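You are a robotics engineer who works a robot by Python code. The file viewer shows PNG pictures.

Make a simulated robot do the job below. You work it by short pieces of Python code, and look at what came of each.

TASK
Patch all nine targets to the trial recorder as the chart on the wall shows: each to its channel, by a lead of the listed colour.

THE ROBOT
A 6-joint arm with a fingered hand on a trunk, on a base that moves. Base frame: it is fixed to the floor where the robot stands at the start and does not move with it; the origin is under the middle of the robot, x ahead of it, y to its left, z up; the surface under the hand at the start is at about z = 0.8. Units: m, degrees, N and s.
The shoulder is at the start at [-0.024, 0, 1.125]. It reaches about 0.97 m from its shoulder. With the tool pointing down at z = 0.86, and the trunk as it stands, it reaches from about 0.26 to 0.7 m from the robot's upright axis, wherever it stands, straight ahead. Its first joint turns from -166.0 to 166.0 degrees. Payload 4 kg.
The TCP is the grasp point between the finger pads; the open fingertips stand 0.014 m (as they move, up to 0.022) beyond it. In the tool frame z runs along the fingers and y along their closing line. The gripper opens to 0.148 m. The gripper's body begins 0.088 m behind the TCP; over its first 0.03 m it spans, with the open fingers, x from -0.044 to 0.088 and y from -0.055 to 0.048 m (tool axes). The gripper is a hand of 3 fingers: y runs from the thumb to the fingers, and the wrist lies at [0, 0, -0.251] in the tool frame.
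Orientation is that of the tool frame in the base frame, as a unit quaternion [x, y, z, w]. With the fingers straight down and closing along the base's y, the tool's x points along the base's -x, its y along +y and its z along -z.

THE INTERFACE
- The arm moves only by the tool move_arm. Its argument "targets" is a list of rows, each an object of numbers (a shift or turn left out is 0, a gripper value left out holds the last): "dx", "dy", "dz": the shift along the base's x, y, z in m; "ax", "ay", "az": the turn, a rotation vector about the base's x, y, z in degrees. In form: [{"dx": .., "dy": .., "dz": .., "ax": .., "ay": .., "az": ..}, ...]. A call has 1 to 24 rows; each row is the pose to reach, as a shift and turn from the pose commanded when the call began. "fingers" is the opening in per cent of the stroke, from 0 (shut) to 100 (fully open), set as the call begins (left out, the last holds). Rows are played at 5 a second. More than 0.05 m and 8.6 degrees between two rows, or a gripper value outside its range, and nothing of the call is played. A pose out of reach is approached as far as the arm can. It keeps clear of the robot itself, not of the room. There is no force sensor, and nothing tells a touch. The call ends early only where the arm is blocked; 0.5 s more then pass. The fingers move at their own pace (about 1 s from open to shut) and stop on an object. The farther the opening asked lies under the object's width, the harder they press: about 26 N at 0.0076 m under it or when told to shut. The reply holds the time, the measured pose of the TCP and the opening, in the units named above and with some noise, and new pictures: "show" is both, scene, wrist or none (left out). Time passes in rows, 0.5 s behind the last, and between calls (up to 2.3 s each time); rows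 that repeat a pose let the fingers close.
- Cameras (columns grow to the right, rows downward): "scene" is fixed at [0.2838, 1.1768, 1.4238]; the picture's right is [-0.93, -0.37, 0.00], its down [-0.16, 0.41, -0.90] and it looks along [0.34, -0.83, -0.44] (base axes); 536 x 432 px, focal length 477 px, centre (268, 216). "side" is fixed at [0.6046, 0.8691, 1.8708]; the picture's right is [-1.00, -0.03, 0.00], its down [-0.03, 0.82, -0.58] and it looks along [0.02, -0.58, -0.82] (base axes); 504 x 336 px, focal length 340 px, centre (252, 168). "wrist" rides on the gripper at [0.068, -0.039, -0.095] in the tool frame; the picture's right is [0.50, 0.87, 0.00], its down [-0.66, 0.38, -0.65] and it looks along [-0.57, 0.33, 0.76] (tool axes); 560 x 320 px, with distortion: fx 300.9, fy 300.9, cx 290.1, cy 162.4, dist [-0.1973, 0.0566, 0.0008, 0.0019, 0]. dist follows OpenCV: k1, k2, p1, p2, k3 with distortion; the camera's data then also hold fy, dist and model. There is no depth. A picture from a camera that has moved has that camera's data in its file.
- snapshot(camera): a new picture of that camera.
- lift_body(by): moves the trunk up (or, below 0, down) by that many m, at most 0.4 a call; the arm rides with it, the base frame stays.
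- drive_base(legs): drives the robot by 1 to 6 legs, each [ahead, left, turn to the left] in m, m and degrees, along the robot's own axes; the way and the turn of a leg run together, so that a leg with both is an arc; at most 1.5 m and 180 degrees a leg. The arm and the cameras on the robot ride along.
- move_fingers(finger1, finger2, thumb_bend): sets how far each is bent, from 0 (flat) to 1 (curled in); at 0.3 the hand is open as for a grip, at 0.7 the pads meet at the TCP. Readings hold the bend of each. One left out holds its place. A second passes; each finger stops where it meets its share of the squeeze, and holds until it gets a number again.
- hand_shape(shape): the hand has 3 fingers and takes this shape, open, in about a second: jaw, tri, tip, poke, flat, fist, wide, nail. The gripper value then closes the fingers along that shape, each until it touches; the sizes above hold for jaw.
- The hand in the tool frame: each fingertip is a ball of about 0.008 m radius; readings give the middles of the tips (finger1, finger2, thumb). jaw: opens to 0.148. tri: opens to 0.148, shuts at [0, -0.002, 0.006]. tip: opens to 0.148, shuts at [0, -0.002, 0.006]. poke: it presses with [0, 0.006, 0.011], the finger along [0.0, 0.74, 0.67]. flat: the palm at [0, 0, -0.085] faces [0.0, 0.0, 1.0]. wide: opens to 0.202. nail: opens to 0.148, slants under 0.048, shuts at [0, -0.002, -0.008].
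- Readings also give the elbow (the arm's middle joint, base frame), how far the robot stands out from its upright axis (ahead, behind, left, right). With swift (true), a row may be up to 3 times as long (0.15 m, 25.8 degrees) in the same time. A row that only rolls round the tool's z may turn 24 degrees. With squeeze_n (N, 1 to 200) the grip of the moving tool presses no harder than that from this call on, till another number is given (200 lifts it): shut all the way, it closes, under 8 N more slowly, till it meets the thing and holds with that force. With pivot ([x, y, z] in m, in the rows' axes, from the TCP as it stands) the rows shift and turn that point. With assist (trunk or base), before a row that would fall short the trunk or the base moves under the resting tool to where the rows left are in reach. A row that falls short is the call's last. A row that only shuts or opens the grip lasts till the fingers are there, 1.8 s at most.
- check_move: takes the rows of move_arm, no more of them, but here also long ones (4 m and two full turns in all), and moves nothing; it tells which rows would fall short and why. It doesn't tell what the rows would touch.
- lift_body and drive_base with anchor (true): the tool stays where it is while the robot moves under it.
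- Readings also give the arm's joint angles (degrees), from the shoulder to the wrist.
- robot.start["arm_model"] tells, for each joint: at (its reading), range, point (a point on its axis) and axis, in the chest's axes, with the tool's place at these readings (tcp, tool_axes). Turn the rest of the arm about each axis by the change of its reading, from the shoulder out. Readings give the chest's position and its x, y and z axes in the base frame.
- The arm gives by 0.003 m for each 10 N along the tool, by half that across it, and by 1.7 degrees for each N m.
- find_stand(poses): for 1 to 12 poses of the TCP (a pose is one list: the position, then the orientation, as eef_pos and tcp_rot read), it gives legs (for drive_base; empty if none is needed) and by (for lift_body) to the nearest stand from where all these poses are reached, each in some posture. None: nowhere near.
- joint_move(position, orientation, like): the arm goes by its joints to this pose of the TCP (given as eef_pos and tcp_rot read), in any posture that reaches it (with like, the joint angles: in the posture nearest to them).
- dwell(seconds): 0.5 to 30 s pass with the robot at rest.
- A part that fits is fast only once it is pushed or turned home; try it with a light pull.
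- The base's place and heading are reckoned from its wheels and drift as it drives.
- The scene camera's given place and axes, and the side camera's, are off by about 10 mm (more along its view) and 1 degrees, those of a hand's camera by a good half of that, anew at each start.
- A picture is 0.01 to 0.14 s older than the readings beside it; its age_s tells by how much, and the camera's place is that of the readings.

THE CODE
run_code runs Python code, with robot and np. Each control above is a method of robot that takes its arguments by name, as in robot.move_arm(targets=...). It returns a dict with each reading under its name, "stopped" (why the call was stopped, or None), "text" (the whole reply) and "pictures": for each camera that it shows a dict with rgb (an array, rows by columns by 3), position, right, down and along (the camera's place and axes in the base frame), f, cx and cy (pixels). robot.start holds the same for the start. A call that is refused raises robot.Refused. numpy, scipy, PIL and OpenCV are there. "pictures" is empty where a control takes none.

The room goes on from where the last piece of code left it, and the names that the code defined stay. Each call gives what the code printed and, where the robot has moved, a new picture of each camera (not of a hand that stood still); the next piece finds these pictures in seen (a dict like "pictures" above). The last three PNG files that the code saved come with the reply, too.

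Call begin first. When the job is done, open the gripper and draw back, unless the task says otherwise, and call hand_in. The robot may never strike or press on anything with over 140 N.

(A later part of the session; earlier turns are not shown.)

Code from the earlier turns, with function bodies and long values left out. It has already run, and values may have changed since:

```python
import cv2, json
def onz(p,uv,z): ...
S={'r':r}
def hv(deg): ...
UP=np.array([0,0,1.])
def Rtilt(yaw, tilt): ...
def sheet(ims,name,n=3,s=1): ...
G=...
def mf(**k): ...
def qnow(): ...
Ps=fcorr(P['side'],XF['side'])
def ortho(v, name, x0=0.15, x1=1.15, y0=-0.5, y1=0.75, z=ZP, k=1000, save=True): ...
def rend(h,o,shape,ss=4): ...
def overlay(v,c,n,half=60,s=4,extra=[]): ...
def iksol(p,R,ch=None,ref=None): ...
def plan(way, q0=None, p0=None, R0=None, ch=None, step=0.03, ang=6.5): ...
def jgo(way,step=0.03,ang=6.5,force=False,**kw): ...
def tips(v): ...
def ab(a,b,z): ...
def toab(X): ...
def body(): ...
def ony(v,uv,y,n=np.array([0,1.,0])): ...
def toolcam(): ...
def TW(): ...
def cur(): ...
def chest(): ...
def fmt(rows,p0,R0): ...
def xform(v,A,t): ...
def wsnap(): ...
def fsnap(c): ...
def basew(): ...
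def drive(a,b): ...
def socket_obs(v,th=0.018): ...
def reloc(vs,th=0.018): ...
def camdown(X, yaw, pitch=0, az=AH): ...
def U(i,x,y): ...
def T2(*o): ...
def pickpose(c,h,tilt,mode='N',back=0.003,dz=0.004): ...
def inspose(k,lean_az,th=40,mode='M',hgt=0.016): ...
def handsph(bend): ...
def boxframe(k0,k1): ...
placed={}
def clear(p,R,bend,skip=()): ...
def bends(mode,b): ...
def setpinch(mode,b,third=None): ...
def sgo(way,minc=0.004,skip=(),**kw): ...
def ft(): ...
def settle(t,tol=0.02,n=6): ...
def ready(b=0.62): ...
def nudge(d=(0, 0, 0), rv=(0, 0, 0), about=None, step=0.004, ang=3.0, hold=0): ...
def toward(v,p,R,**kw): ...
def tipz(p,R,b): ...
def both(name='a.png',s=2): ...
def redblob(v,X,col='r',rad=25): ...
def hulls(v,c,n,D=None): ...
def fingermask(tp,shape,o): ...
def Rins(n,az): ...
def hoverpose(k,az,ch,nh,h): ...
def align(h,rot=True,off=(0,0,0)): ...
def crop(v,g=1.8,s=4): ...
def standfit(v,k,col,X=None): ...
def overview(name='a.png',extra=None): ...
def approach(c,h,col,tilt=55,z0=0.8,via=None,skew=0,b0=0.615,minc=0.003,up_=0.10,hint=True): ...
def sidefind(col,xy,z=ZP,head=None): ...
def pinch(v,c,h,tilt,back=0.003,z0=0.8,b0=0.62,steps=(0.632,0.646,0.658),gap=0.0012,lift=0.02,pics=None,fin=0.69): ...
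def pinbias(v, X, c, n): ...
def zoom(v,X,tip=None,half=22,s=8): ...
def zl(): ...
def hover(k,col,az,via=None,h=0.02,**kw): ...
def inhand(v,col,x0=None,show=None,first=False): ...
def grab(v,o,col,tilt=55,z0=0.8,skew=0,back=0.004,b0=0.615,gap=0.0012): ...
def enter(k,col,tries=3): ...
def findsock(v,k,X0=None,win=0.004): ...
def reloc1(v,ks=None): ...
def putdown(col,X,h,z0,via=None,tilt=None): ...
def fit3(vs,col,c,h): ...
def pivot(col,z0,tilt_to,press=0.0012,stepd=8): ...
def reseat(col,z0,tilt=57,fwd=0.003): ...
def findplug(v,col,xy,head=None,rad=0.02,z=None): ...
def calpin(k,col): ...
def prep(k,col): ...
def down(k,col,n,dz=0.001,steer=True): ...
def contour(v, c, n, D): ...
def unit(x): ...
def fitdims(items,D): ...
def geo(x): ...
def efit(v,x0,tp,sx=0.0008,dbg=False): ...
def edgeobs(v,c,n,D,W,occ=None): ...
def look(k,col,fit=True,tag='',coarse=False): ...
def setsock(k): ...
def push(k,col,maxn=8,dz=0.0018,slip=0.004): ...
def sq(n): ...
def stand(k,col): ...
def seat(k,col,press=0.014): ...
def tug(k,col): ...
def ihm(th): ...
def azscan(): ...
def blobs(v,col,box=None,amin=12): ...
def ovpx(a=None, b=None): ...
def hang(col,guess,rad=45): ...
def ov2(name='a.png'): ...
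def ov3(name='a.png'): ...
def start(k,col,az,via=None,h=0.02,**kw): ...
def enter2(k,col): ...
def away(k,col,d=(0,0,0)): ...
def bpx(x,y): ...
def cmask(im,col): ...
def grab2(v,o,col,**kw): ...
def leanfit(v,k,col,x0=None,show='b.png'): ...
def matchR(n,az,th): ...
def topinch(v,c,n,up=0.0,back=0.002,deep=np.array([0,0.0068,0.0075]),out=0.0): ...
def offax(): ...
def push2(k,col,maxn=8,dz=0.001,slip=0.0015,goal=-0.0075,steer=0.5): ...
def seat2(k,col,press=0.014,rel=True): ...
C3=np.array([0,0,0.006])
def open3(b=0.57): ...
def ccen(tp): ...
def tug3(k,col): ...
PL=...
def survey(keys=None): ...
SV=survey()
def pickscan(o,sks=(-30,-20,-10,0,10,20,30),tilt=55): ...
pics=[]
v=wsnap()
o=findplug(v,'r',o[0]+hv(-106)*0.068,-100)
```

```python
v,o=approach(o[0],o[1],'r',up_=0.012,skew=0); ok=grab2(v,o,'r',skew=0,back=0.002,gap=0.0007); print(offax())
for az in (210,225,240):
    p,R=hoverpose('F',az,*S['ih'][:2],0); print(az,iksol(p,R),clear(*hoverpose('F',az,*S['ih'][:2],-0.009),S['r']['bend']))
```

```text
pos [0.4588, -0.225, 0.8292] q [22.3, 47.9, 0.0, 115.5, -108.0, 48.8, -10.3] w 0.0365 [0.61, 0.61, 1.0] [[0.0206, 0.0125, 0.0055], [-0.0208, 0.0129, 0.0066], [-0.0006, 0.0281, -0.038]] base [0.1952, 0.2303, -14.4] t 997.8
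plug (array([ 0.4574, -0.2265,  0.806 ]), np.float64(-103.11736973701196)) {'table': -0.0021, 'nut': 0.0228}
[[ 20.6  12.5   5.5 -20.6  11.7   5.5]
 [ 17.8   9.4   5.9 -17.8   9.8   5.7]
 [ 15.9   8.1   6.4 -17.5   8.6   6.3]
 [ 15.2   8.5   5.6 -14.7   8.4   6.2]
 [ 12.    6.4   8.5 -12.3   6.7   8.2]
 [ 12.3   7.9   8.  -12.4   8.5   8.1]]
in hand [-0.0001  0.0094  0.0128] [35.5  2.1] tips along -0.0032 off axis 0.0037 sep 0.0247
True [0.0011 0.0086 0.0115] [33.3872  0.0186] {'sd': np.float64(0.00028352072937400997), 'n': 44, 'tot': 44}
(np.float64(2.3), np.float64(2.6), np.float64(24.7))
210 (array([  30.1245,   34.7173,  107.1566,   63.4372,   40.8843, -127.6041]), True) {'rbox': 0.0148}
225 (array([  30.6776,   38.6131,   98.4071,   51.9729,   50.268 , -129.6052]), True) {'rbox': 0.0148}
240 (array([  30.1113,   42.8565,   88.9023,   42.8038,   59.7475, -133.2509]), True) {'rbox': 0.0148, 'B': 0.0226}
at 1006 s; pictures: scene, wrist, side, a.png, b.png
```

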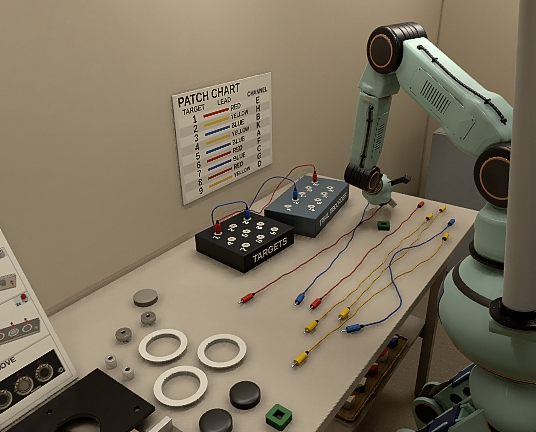

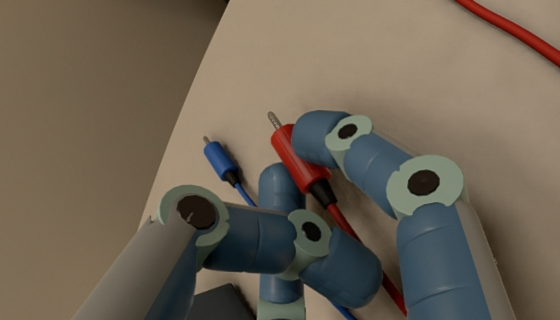

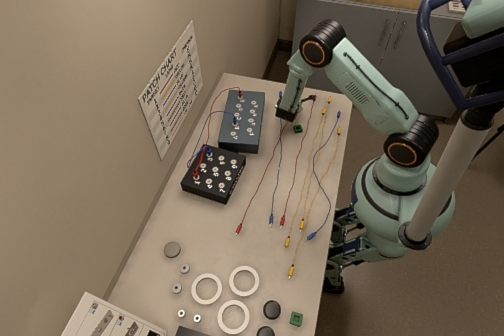

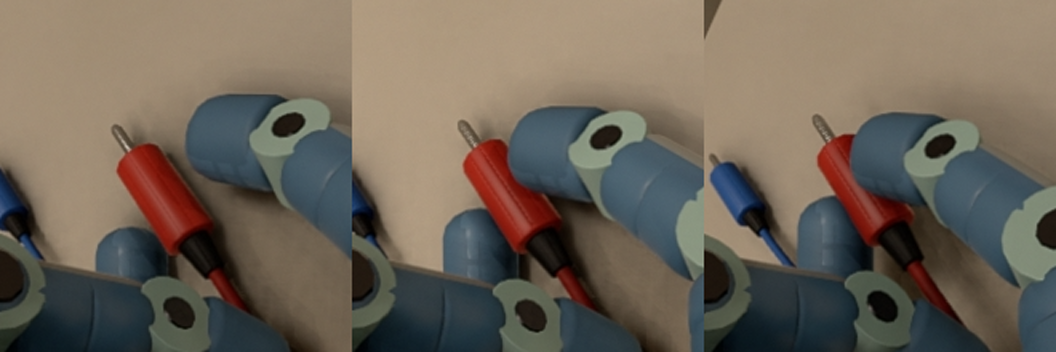

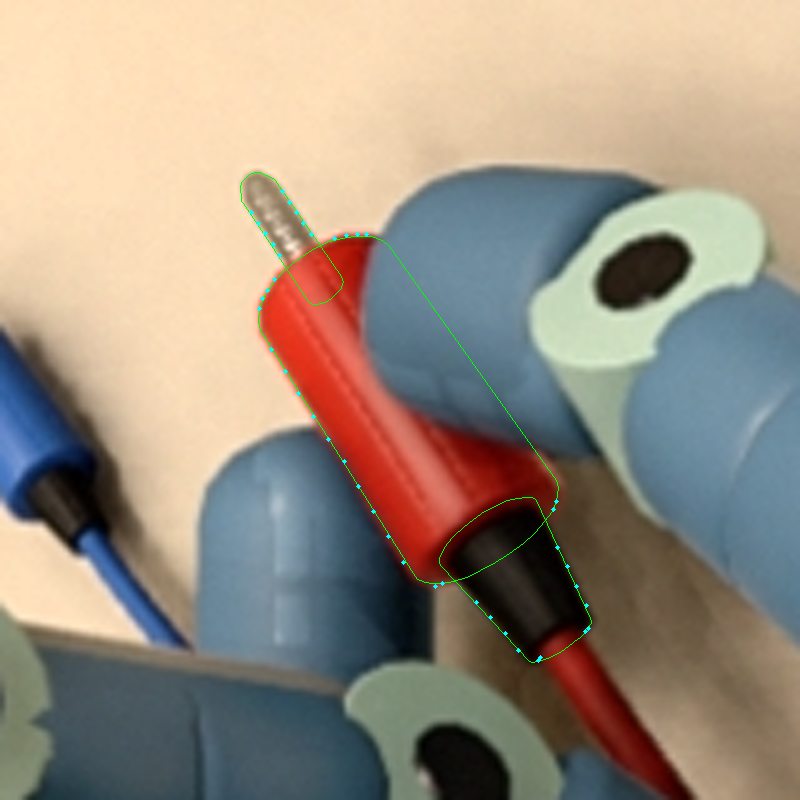

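```python
R=Rins(S['ih'][1],228)
start('F','r',228,via=[(ab(0.50,-0.05,0.93),None),(ab(0.54,0.09,1.02),R)]); ov3(); print(offax())
```

```text
insert clearance {'rbox': 0.0148}
pos [0.6382, -0.0436, 0.915] q [30.9, 37.2, 0.0, 96.9, 48.8, 53.5, -128.3] w 0.0377 [0.66, 0.66, 1.0] [[0.0109, 0.0076, 0.0072], [-0.0124, 0.0073, 0.0077], [0.0006, 0.0272, -0.0393]] base [0.1952, 0.2303, -14.4] t 1014.6
reloc 11 [1.1 1.2 0. ]
hover far -0.2 side -1.5 h 17.5 | tilt [-4.5 -2.7] ih [ 0.9  9.5 12.7] [38.4  1.4] 42 / 42 disc 72
(np.float64(4.9), np.float64(2.9), np.float64(23.3))
at 1016 s; pictures: scene, wrist, side, b.png, a.png
```

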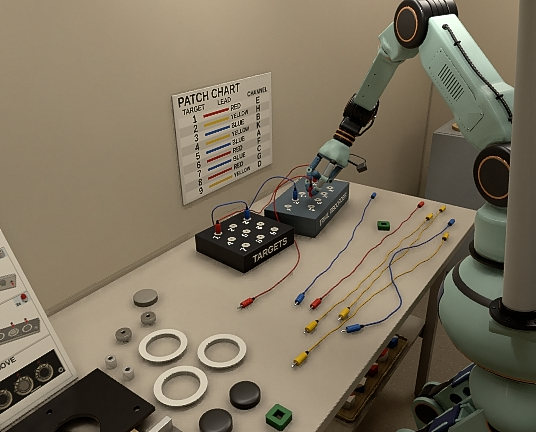

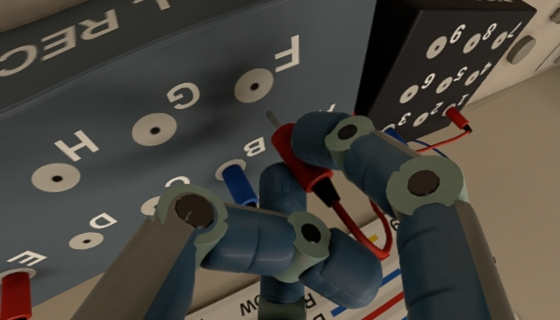

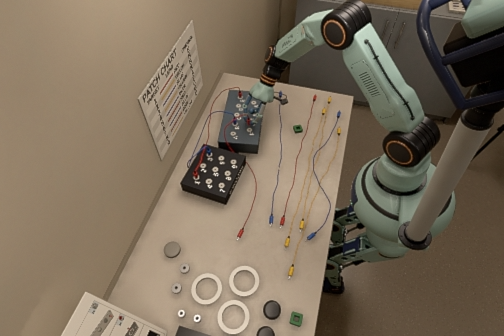

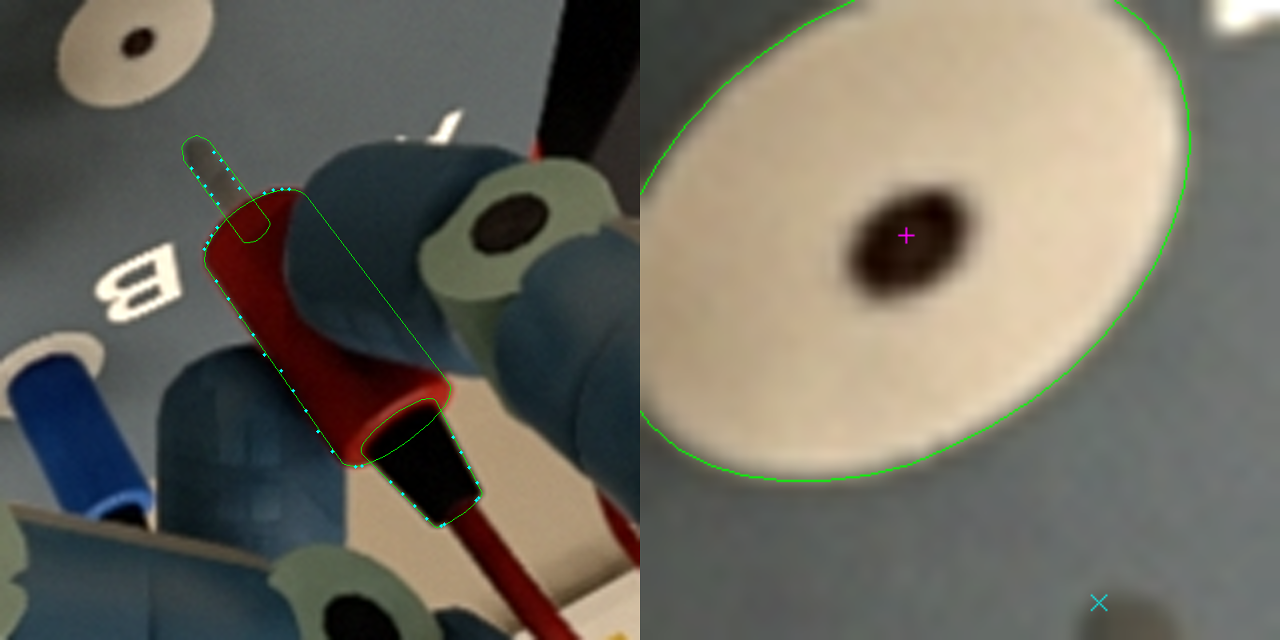

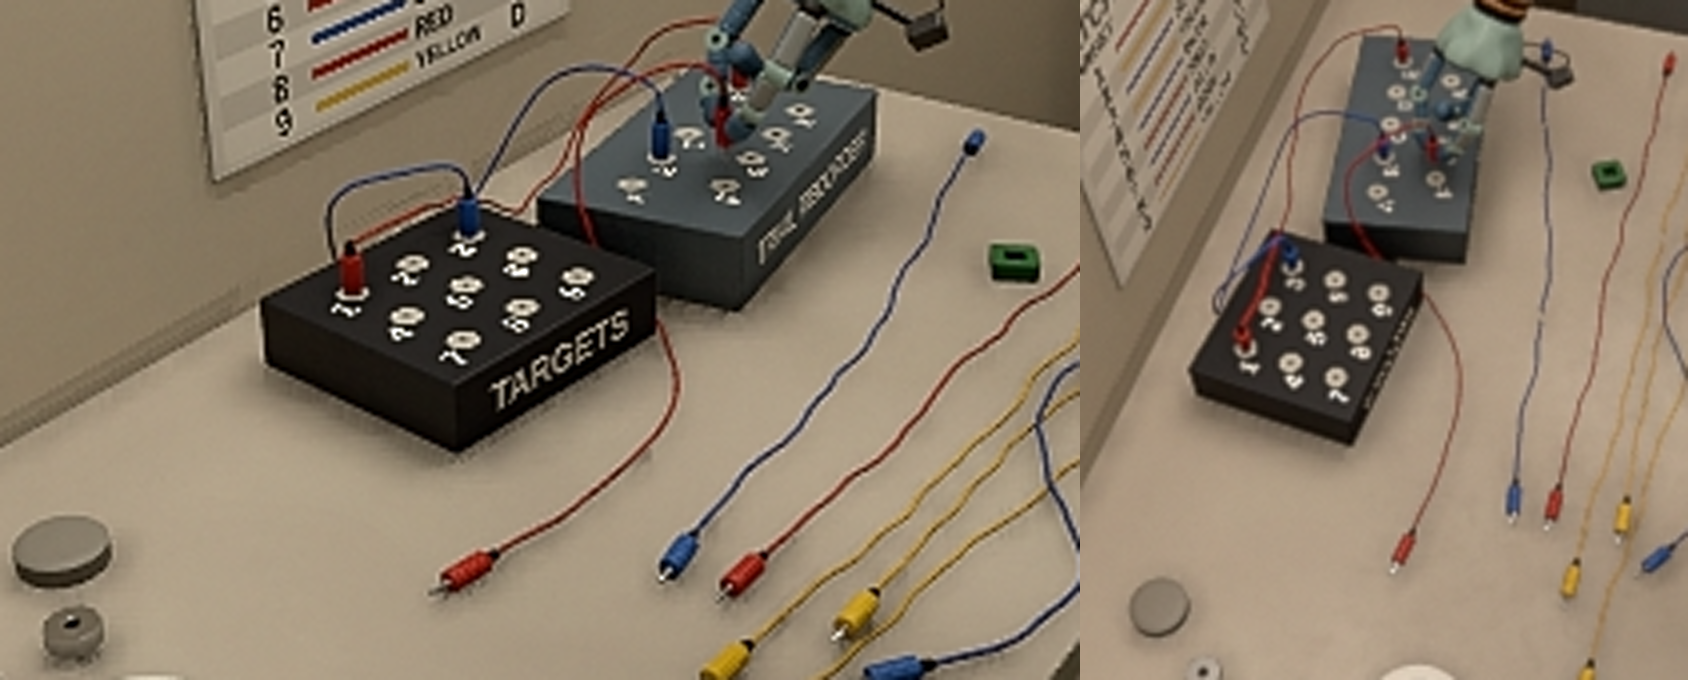

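```python
enter2('F','r'); print(offax())
```

```text
9mm far -0.6 side -0.2 h 9.0 | tilt [-0.6 -0.3] ih [ 0.8  9.6 12.9] [39.1  1.8] 42 / 42 disc 72
3mm far -0.9 side -0.1 h 3.8 | tilt [-0.2 -0.2] ih [ 0.8  9.6 12.8] [38.8  1.6] 42 / 42 disc 68
down far 0.6 side 0.1 h 2.3 | tilt [-0.3 -0.1] ih [ 0.9  9.5 12.8] [38.8  1.6] 42 / 42 disc 68
down far 1.4 side 0.0 h 0.9 | tilt [-0.5 -0.2] ih [ 0.8  9.6 12.8] [39.   1.7] 42 / 42 disc 68
down far -0.3 side -0.1 h 0.4 | tilt [-0.3 -0.1] ih [ 0.8  9.6 12.8] [38.8  1.7] 42 / 42 disc 68
down far 0.1 side -0.2 h -0.9 | tilt [-0.1 -0.1] ih [ 0.9  9.5 12.7] [38.6  1.5] 42 / 42 disc 69
down far -0.7 side -0.1 h -1.8 | tilt [-1.4 -0.5] ih [ 0.9  9.5 12.8] [39.8  2.2] 42 / 42 disc 68
(np.float64(5.0), np.float64(2.8), np.float64(23.3))
at 1021 s; pictures: scene, wrist, side, a.png
```

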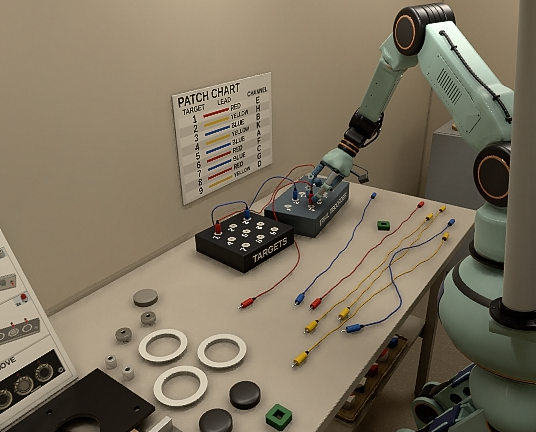

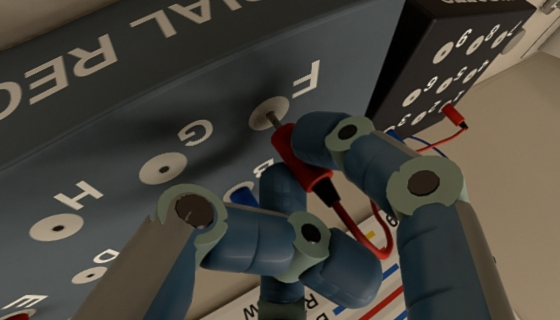

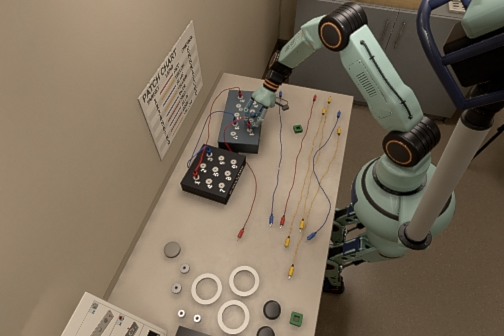

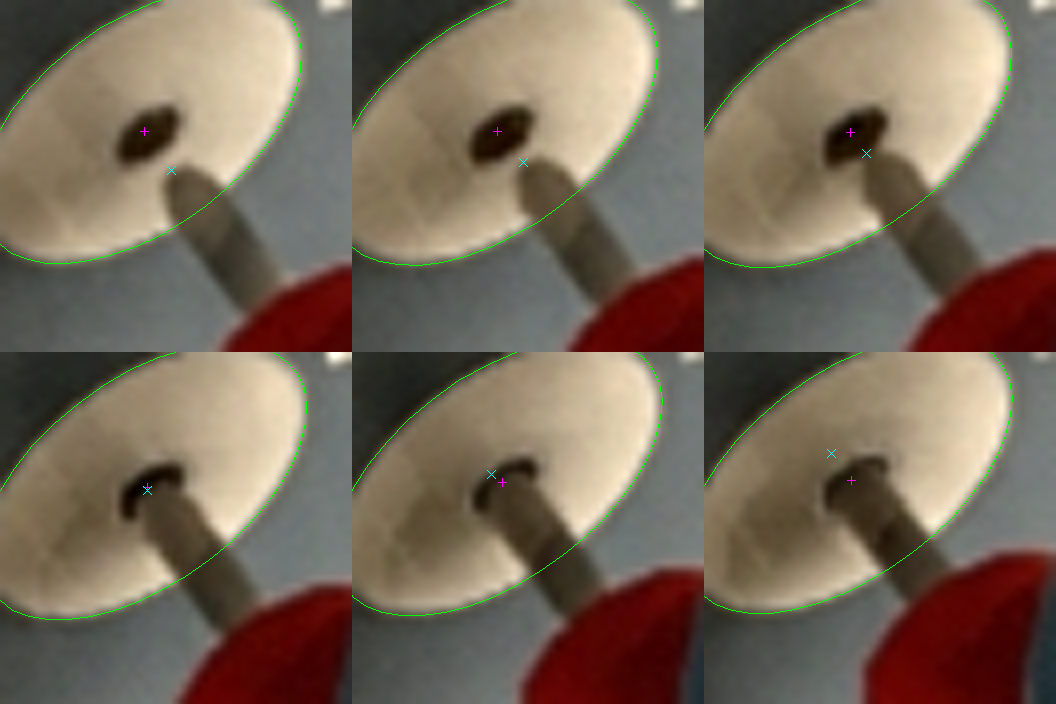

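```python
ims=push2('F','r',goal=-0.0062,slip=0.001); sheet(ims+[cv2.resize(S['dbg'],(352,352))],'a.png',4,0.9)
```

```text
push far -0.4 side -0.1 h -1.8 | tilt [-0.7 -0.4] ih [ 0.9  9.5 12.8] [39.3  1.8] 42 / 42 disc 68
    hand down 0.0 of 1.0; off/along/sep 4.9 2.9 23.3
push far 0.1 side -0.0 h -2.9 | tilt [-1.4 -0.4] ih [ 0.9  9.6 12.7] [39.8  2.2] 42 / 42 disc 68
    hand down 1.1 of 2.0; off/along/sep 5.1 2.7 23.3
push far 0.6 side 0.0 h -3.6 | tilt [0.6 0.4] ih [ 0.9 10.  12.5] [37.9  1.3] 42 / 42 disc 68
    hand down 2.3 of 3.0; off/along/sep 5.1 2.5 23.3
push far -0.1 side -0.1 h -4.1 | tilt [1.  0.1] ih [ 0.9 10.3 12.3] [37.8  1. ] 42 / 42 disc 63
    hand down 3.3 of 4.0; off/along/sep 4.7 2.1 21.8
push far -0.3 side -0.0 h -4.7 | tilt [ 2.  -1.1] ih [ 1.  10.5 12. ] [38.  -0.5] 40 / 41 disc 59
    hand down 4.7 of 5.0; off/along/sep 4.4 2.1 22.9
push far -1.3 side -0.2 h -6.4 | tilt [-2.4 -1.8] ih [ 0.6 10.7 12.7] [41.6  2.2] 39 / 39 disc 55
    hand down 5.4 of 6.0; off/along/sep 5.2 2.3 22.9
at 1024 s; pictures: scene, wrist, side, a.png
```

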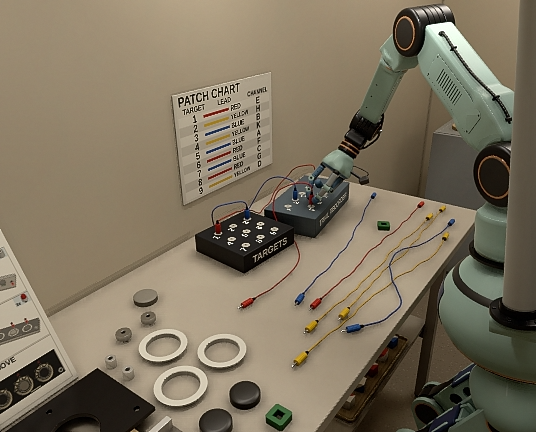

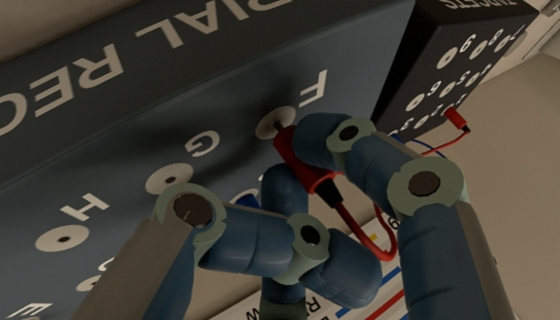

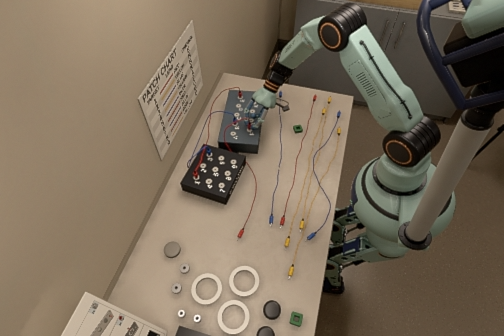

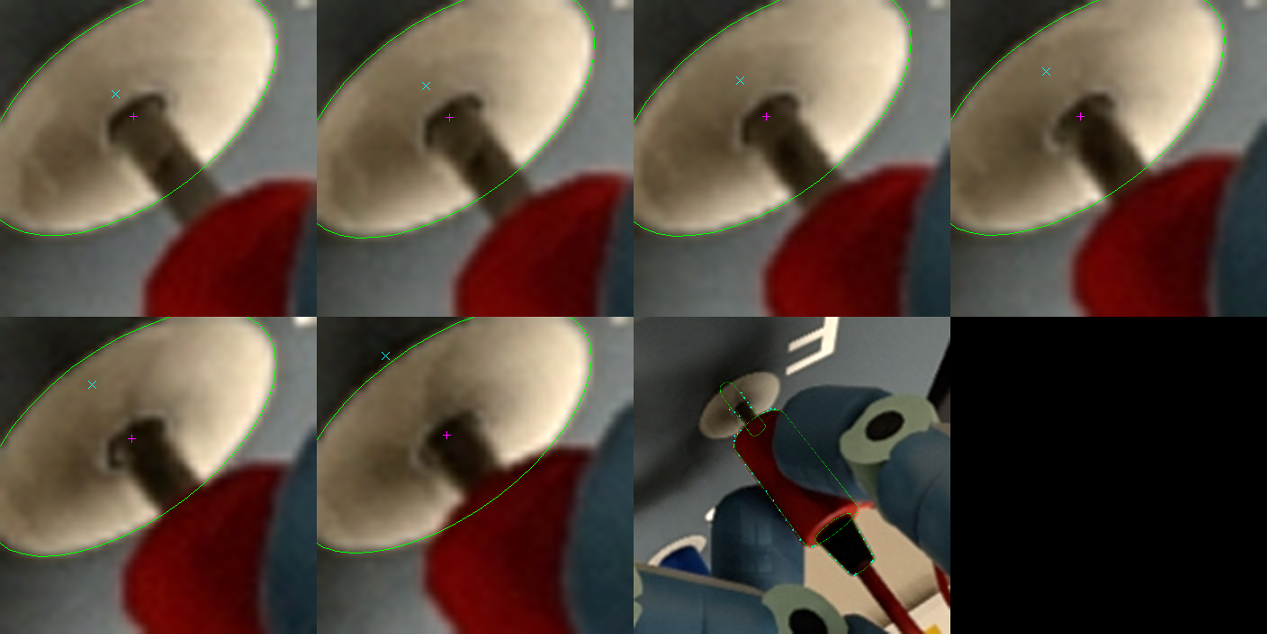

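```python
def over3(k,col,yaw,az,b=0.58,rise=0.075):
    mf(finger1=0.645,finger2=0.645); mf(finger1=0.62,finger2=0.62)
    v=wsnap(); c,n,x,X=leanfit(v,k,col,show='a.png')
    nudge(UP*0.03+hv(az)*0.006,step=0.004); nudge(UP*(rise-0.03)+hv(az)*0.01,step=0.008)
    R=Rtilt(yaw,0); B=c-n*0.0215; print(clear(G[k]+UP*0.034-R@C3,R,[b]*3))
    sgo([(B+UP*(rise-0.005)-R@C3,R)],step=0.01,ang=5); open3(b)
    sgo([(B+UP*0.025-R@C3,R)],step=0.01,ang=5); v=wsnap(); reloc1(v); v=wsnap(); setsock(k); S['lf']=(v,)+leanfit(v,k,col,x)
def press3(k,col):
    v,c,n,x,X=S['lf']; p,R=v['tool']; B=c-n*0.0135+UP*0.0085; nudge(B-(p+R@C3),step=0.004); sq(8); ims=[]
    for b in (0.62,0.65,0.67,0.70): mf(finger1=b,finger2=b,thumb_bend=b)
    ft(); v=wsnap(); ims.append(crop(v,1.6,3)); p,R=v['tool']; X2=findsock(v,k,X); X=X if X2 is None else X2
    m=p+R@ccen(S['r']['fingertips']); print('hold at',((m-X)*1000).round(1))
    nudge((X-m)*[1,1,0],step=0.0015); sq(20); v=wsnap(); z0=v['tool'][0][2]; h0=m[2]-X[2]; lg=[]
    for i in range(9):
        nudge(-UP*0.003,step=0.0015); v=wsnap(); d=z0-v['tool'][0][2]; lg.append(round(float(d)*1000,1))
        if (i+1)*0.003-d>0.0075: break
    print('moved',lg,'tips end at %.1f'%((h0-d)*1000)); ft(); ims.append(crop(v,1.6,3))
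    nudge(UP*0.009,step=0.003); mf(finger1=0.65,finger2=0.65,thumb_bend=0.65); mf(finger1=0.60,finger2=0.60,thumb_bend=0.60); sq(13)
    v,g,X,im=stand(k,col); S['seatX']=X; print('gap',g); sheet(ims+[cv2.resize(im,(420,420))],'b.png',3,1.0); return g,h0-d
over3('F','r',232,228); ov2('c.png')
```

```text
lean 7.4 toward az 38 depth 6.8
{'B': 0.0157}
reloc 6 [-0.2 -2.   0. ]
lean 5.0 toward az 34 depth 8.2
at 1038 s; pictures: scene, wrist, side, a.png, b.png, c.png
```

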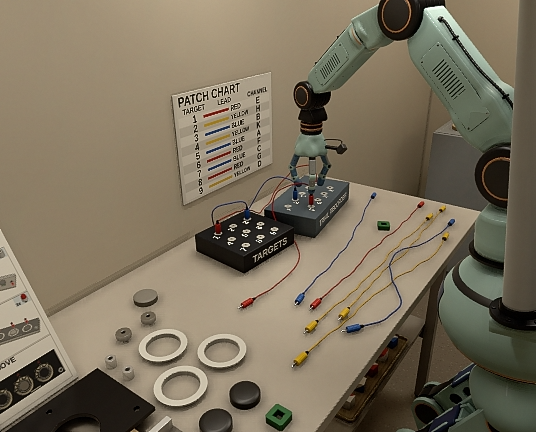

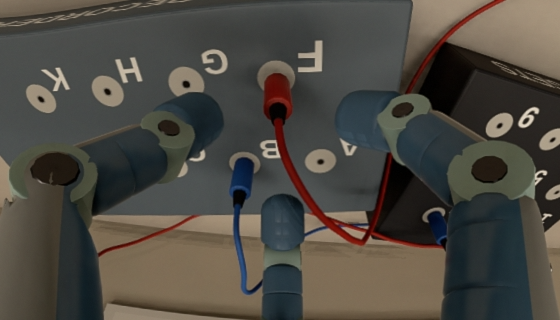

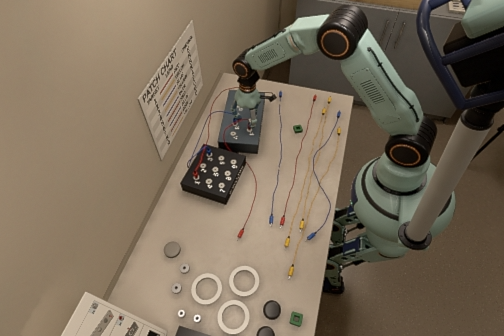

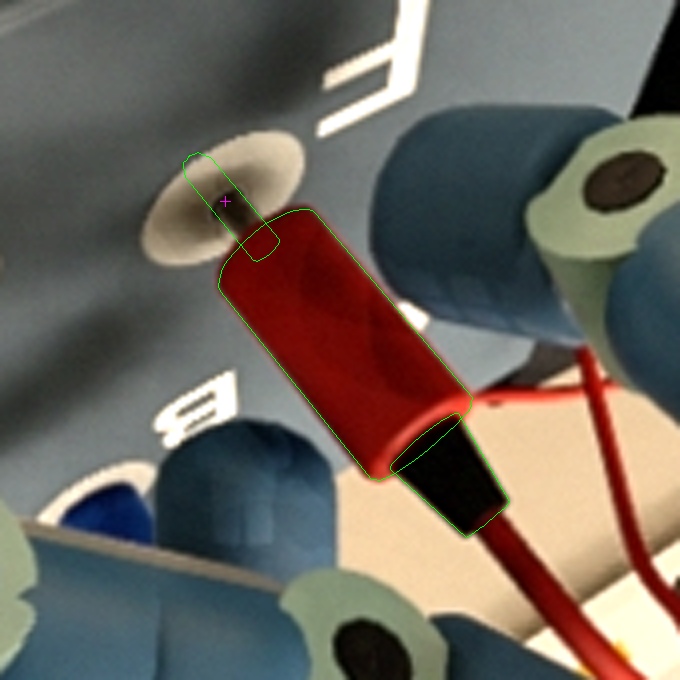

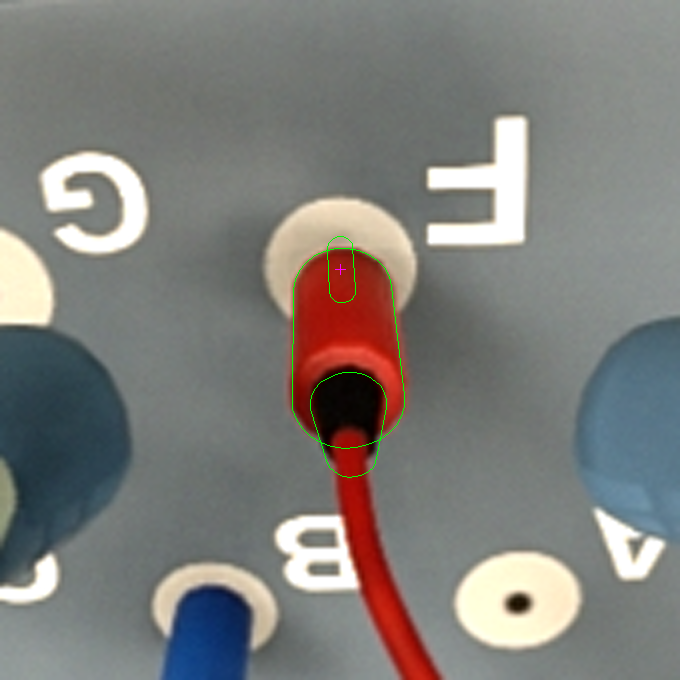

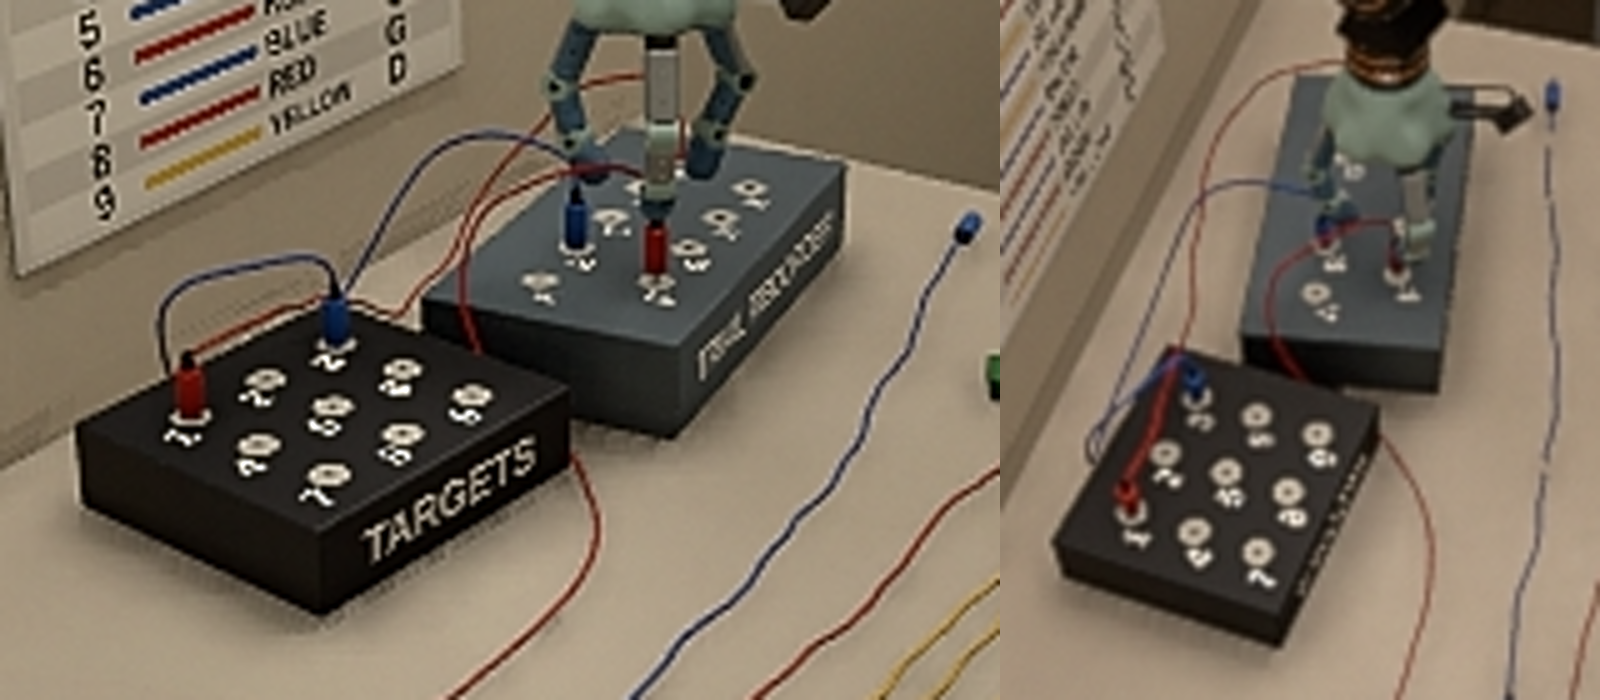

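```python
def finish3(k,col):
    g,he=press3(k,col)
    if g<0.0022 and he<0.0365:
        g=tug3(k,col)
        if g<0.0022:
            placed[k]=col; nudge(UP*0.06,step=0.008); nudge(UP*0.07,step=0.015); ov3('c.png'); print('placed',placed)
finish3('F','r')
```

```text
[0.68, 0.69, 0.7] [[0.0093, 0.0063, 0.0076], [-0.0075, 0.0048, 0.0067], [-0.0005, -0.0081, 0.0055]]
hold at [ 2.2  3.2 42.4]
moved [-0.2, 2.9, 4.0, 6.9, 8.3, 8.4] tips end at 34.0
[0.68, 0.69, 0.7] [[0.0096, 0.0055, 0.0077], [-0.0079, 0.0058, 0.0066], [-0.0002, -0.0071, 0.0058]]
gap 0.001
[0.66, 0.66, 0.65] [[0.0137, 0.0074, 0.0055], [-0.0142, 0.0079, 0.0058], [-0.0005, -0.0161, 0.0063]]
[0.67, 0.66, 0.66] [[0.0117, 0.0067, 0.0058], [-0.0132, 0.0078, 0.0055], [-0.0005, -0.0141, 0.0059]]
gap after pull 0.00075
placed {'1': 'r', 'E': 'r', 'B': 'b', '3': 'b', 'F': 'r'}
at 1067 s; pictures: scene, wrist, side, b.png, a.png, c.png
```

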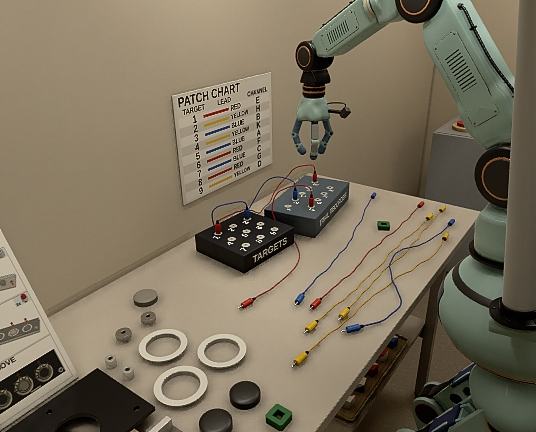

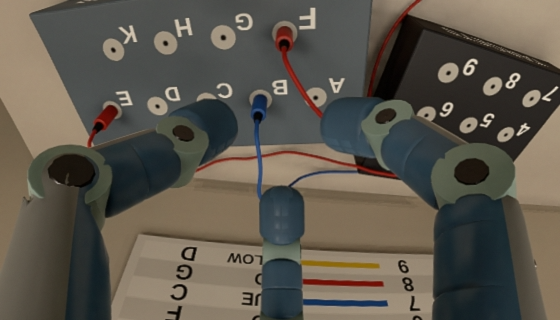

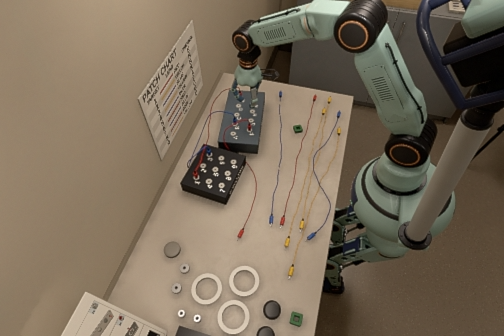

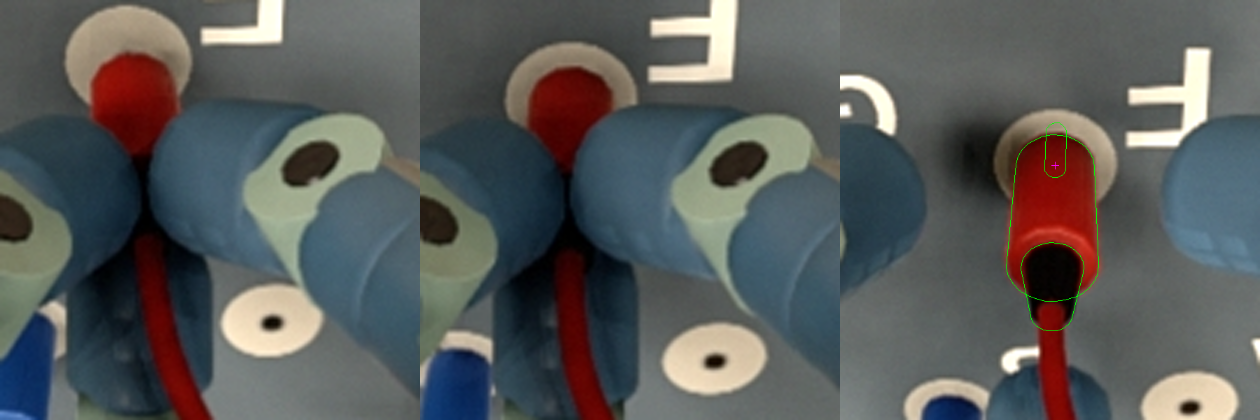

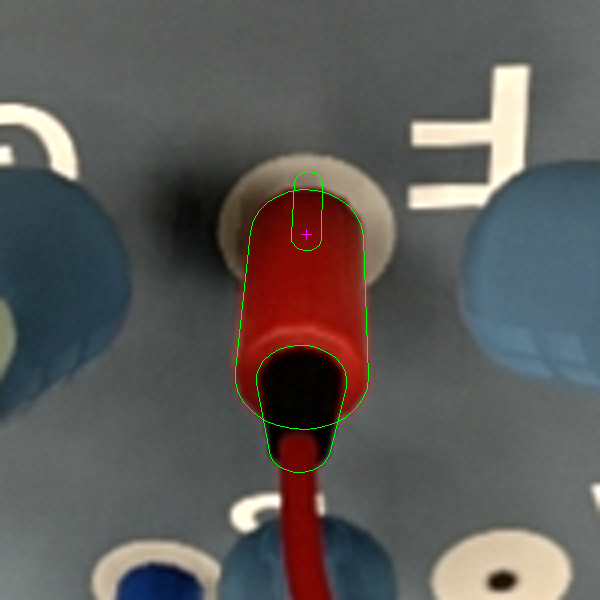

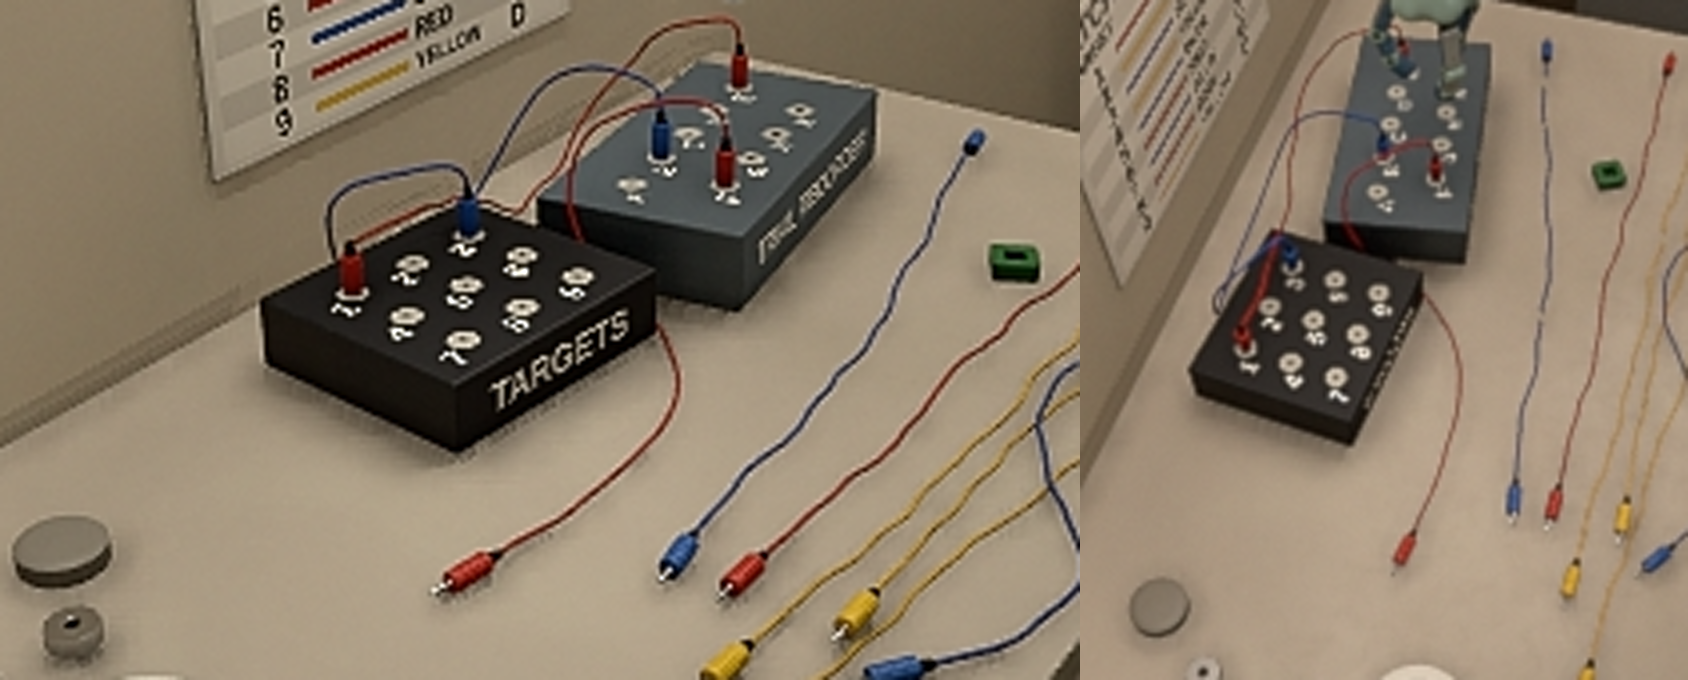

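```python
ready(0.615); c_=onz(Ps,np.array([241.,234.]),0.806); o=sidefind('r',c_[:2],head=70); print(o,toab(o[0])); pickscan(o,(-20,-10,0,10))
v,o=approach(o[0],o[1],'r',via=[(ab(0.56,0.25,1.08),Rtilt(140,5)),(ab(0.54,0.45,1.03),Rtilt(75,40))],skew=-3)
```

```text
(array([0.6646, 0.3897, 0.806 ]), np.float64(67.93744901357707)) [0.5468 0.5427 0.806 ]
-20 [-14.  47. 128. 133.  55.  -3.] True {}
-10 [-11.  47. 122. 116.  52.   2.] True {}
0 [ -9.  48. 116. 100.  52.   9.] True {}
10 [ -8.  50. 109.  85.  54.  16.] True {}
pos [0.6616, 0.383, 0.8298] q [-9.0, 46.5, 0.0, 119.0, 104.9, 51.9, 7.8] w 0.0367 [0.61, 0.61, 1.0] [[0.0225, 0.0135, 0.0057], [-0.0212, 0.0126, 0.006], [-0.0003, 0.0279, -0.0377]] base [0.1952, 0.2303, -14.4] t 1080.5
plug (array([0.6688, 0.3914, 0.806 ]), np.float64(67.4172662715934)) {'table': -0.0021}
at 1081 s; pictures: scene, wrist, side, b.png
```

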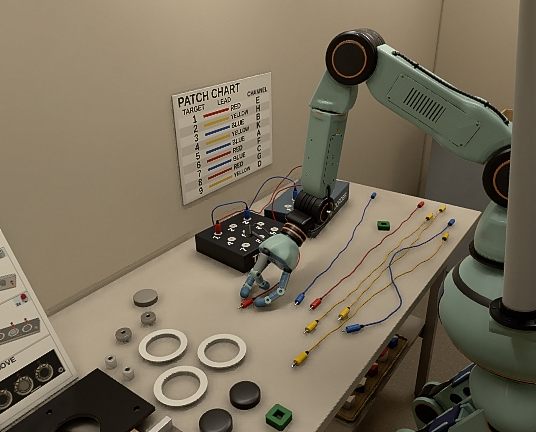

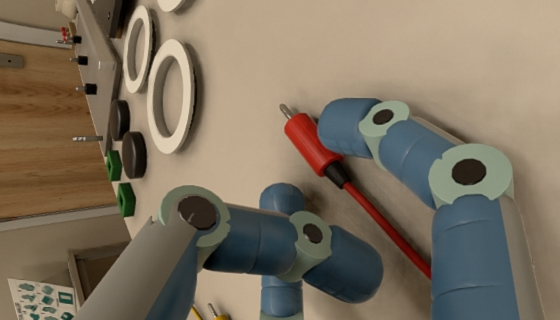

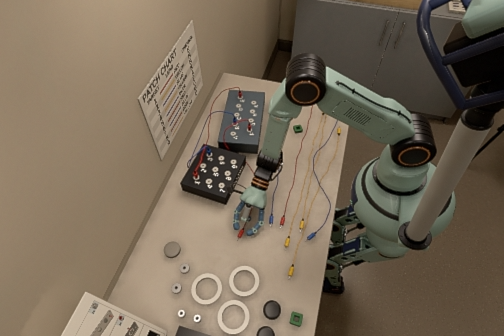

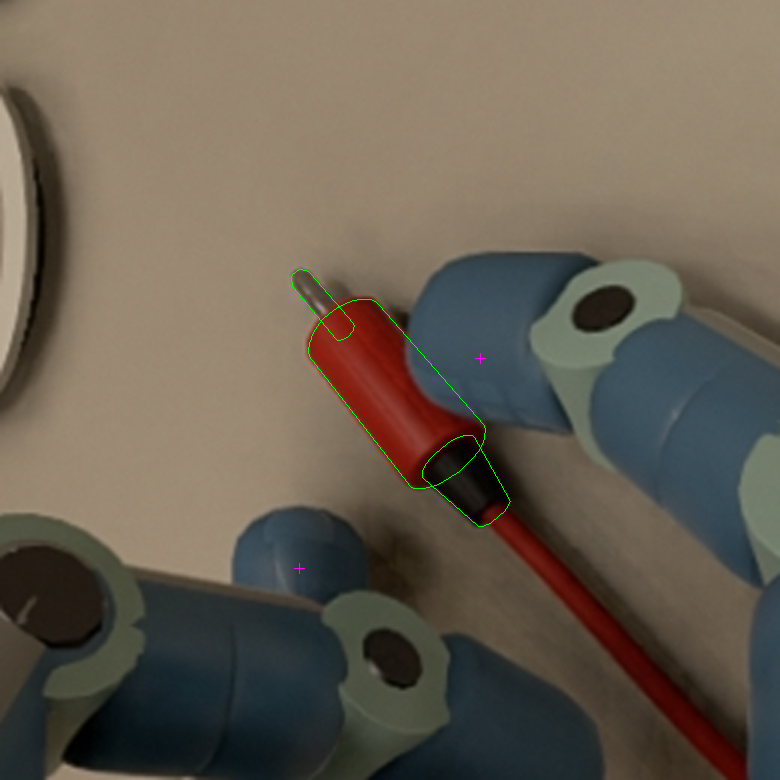

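```python
ok=grab2(v,o,'r',skew=0,back=0.002,gap=0.0007); print(offax())
for az in (75,90,105,120):
    p,R=hoverpose('6',az,*S['ih'][:2],0); print(az,iksol(p,R),clear(*hoverpose('6',az,*S['ih'][:2],-0.009),S['r']['bend']))
if ok:
    R=Rins(S['ih'][1],105)
    sgo([(ab(0.54,0.48,0.92),None),(ab(0.54,0.34,1.04),R),(ab(0.62,0.25,1.04),R)],step=0.02); ov3(); ft()
```

```text
[[ 22.5  13.5   5.7 -21.2  12.6   6. ]
 [ 17.7  10.3   5.9 -18.   11.3   6.1]
 [ 16.7  10.2   6.2 -17.    9.7   6.1]
 [ 14.8   8.6   6.4 -14.6   8.6   6.4]
 [ 13.2   6.2   7.5 -11.8   5.3   7.8]
 [ 11.4   6.6   7.8 -11.5   8.6   7.4]]
in hand [-0.0004  0.0083  0.0148] [36.2 -1.3] tips along -0.0054 off axis 0.0048 sep 0.023
True [0.001  0.0075 0.0132] [34.6142 -2.321 ] {'sd': np.float64(0.00028143250876558947), 'n': 41, 'tot': 42}
(np.float64(3.1), np.float64(4.6), np.float64(23.0))
75 (array([-16.6074,  49.8587,  74.4627, -39.1843,  65.7478, 133.1164]), True) {'tbox': 0.0162, '1': 0.0222, '3': 0.0111}
90 (array([-17.2406,  44.7138,  85.8528, -47.3777,  54.7069, 129.0698]), True) {'tbox': 0.0162, '1': 0.0222, '3': 0.0155}
105 (array([-16.8344,  40.197 ,  95.984 , -57.5744,  43.918 , 126.4383]), True) {'tbox': 0.0162, '3': 0.0207}
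120 (array([-15.1773,  36.3952, 104.6237, -70.9187,  33.5526, 125.9738]), True) {'tbox': 0.0162}
[0.66, 0.66, 1.0] [[0.0114, 0.0066, 0.0078], [-0.0115, 0.0086, 0.0074], [-0.0005, 0.0277, -0.038]]
at 1097 s; pictures: scene, wrist, side, b.png, a.png
```

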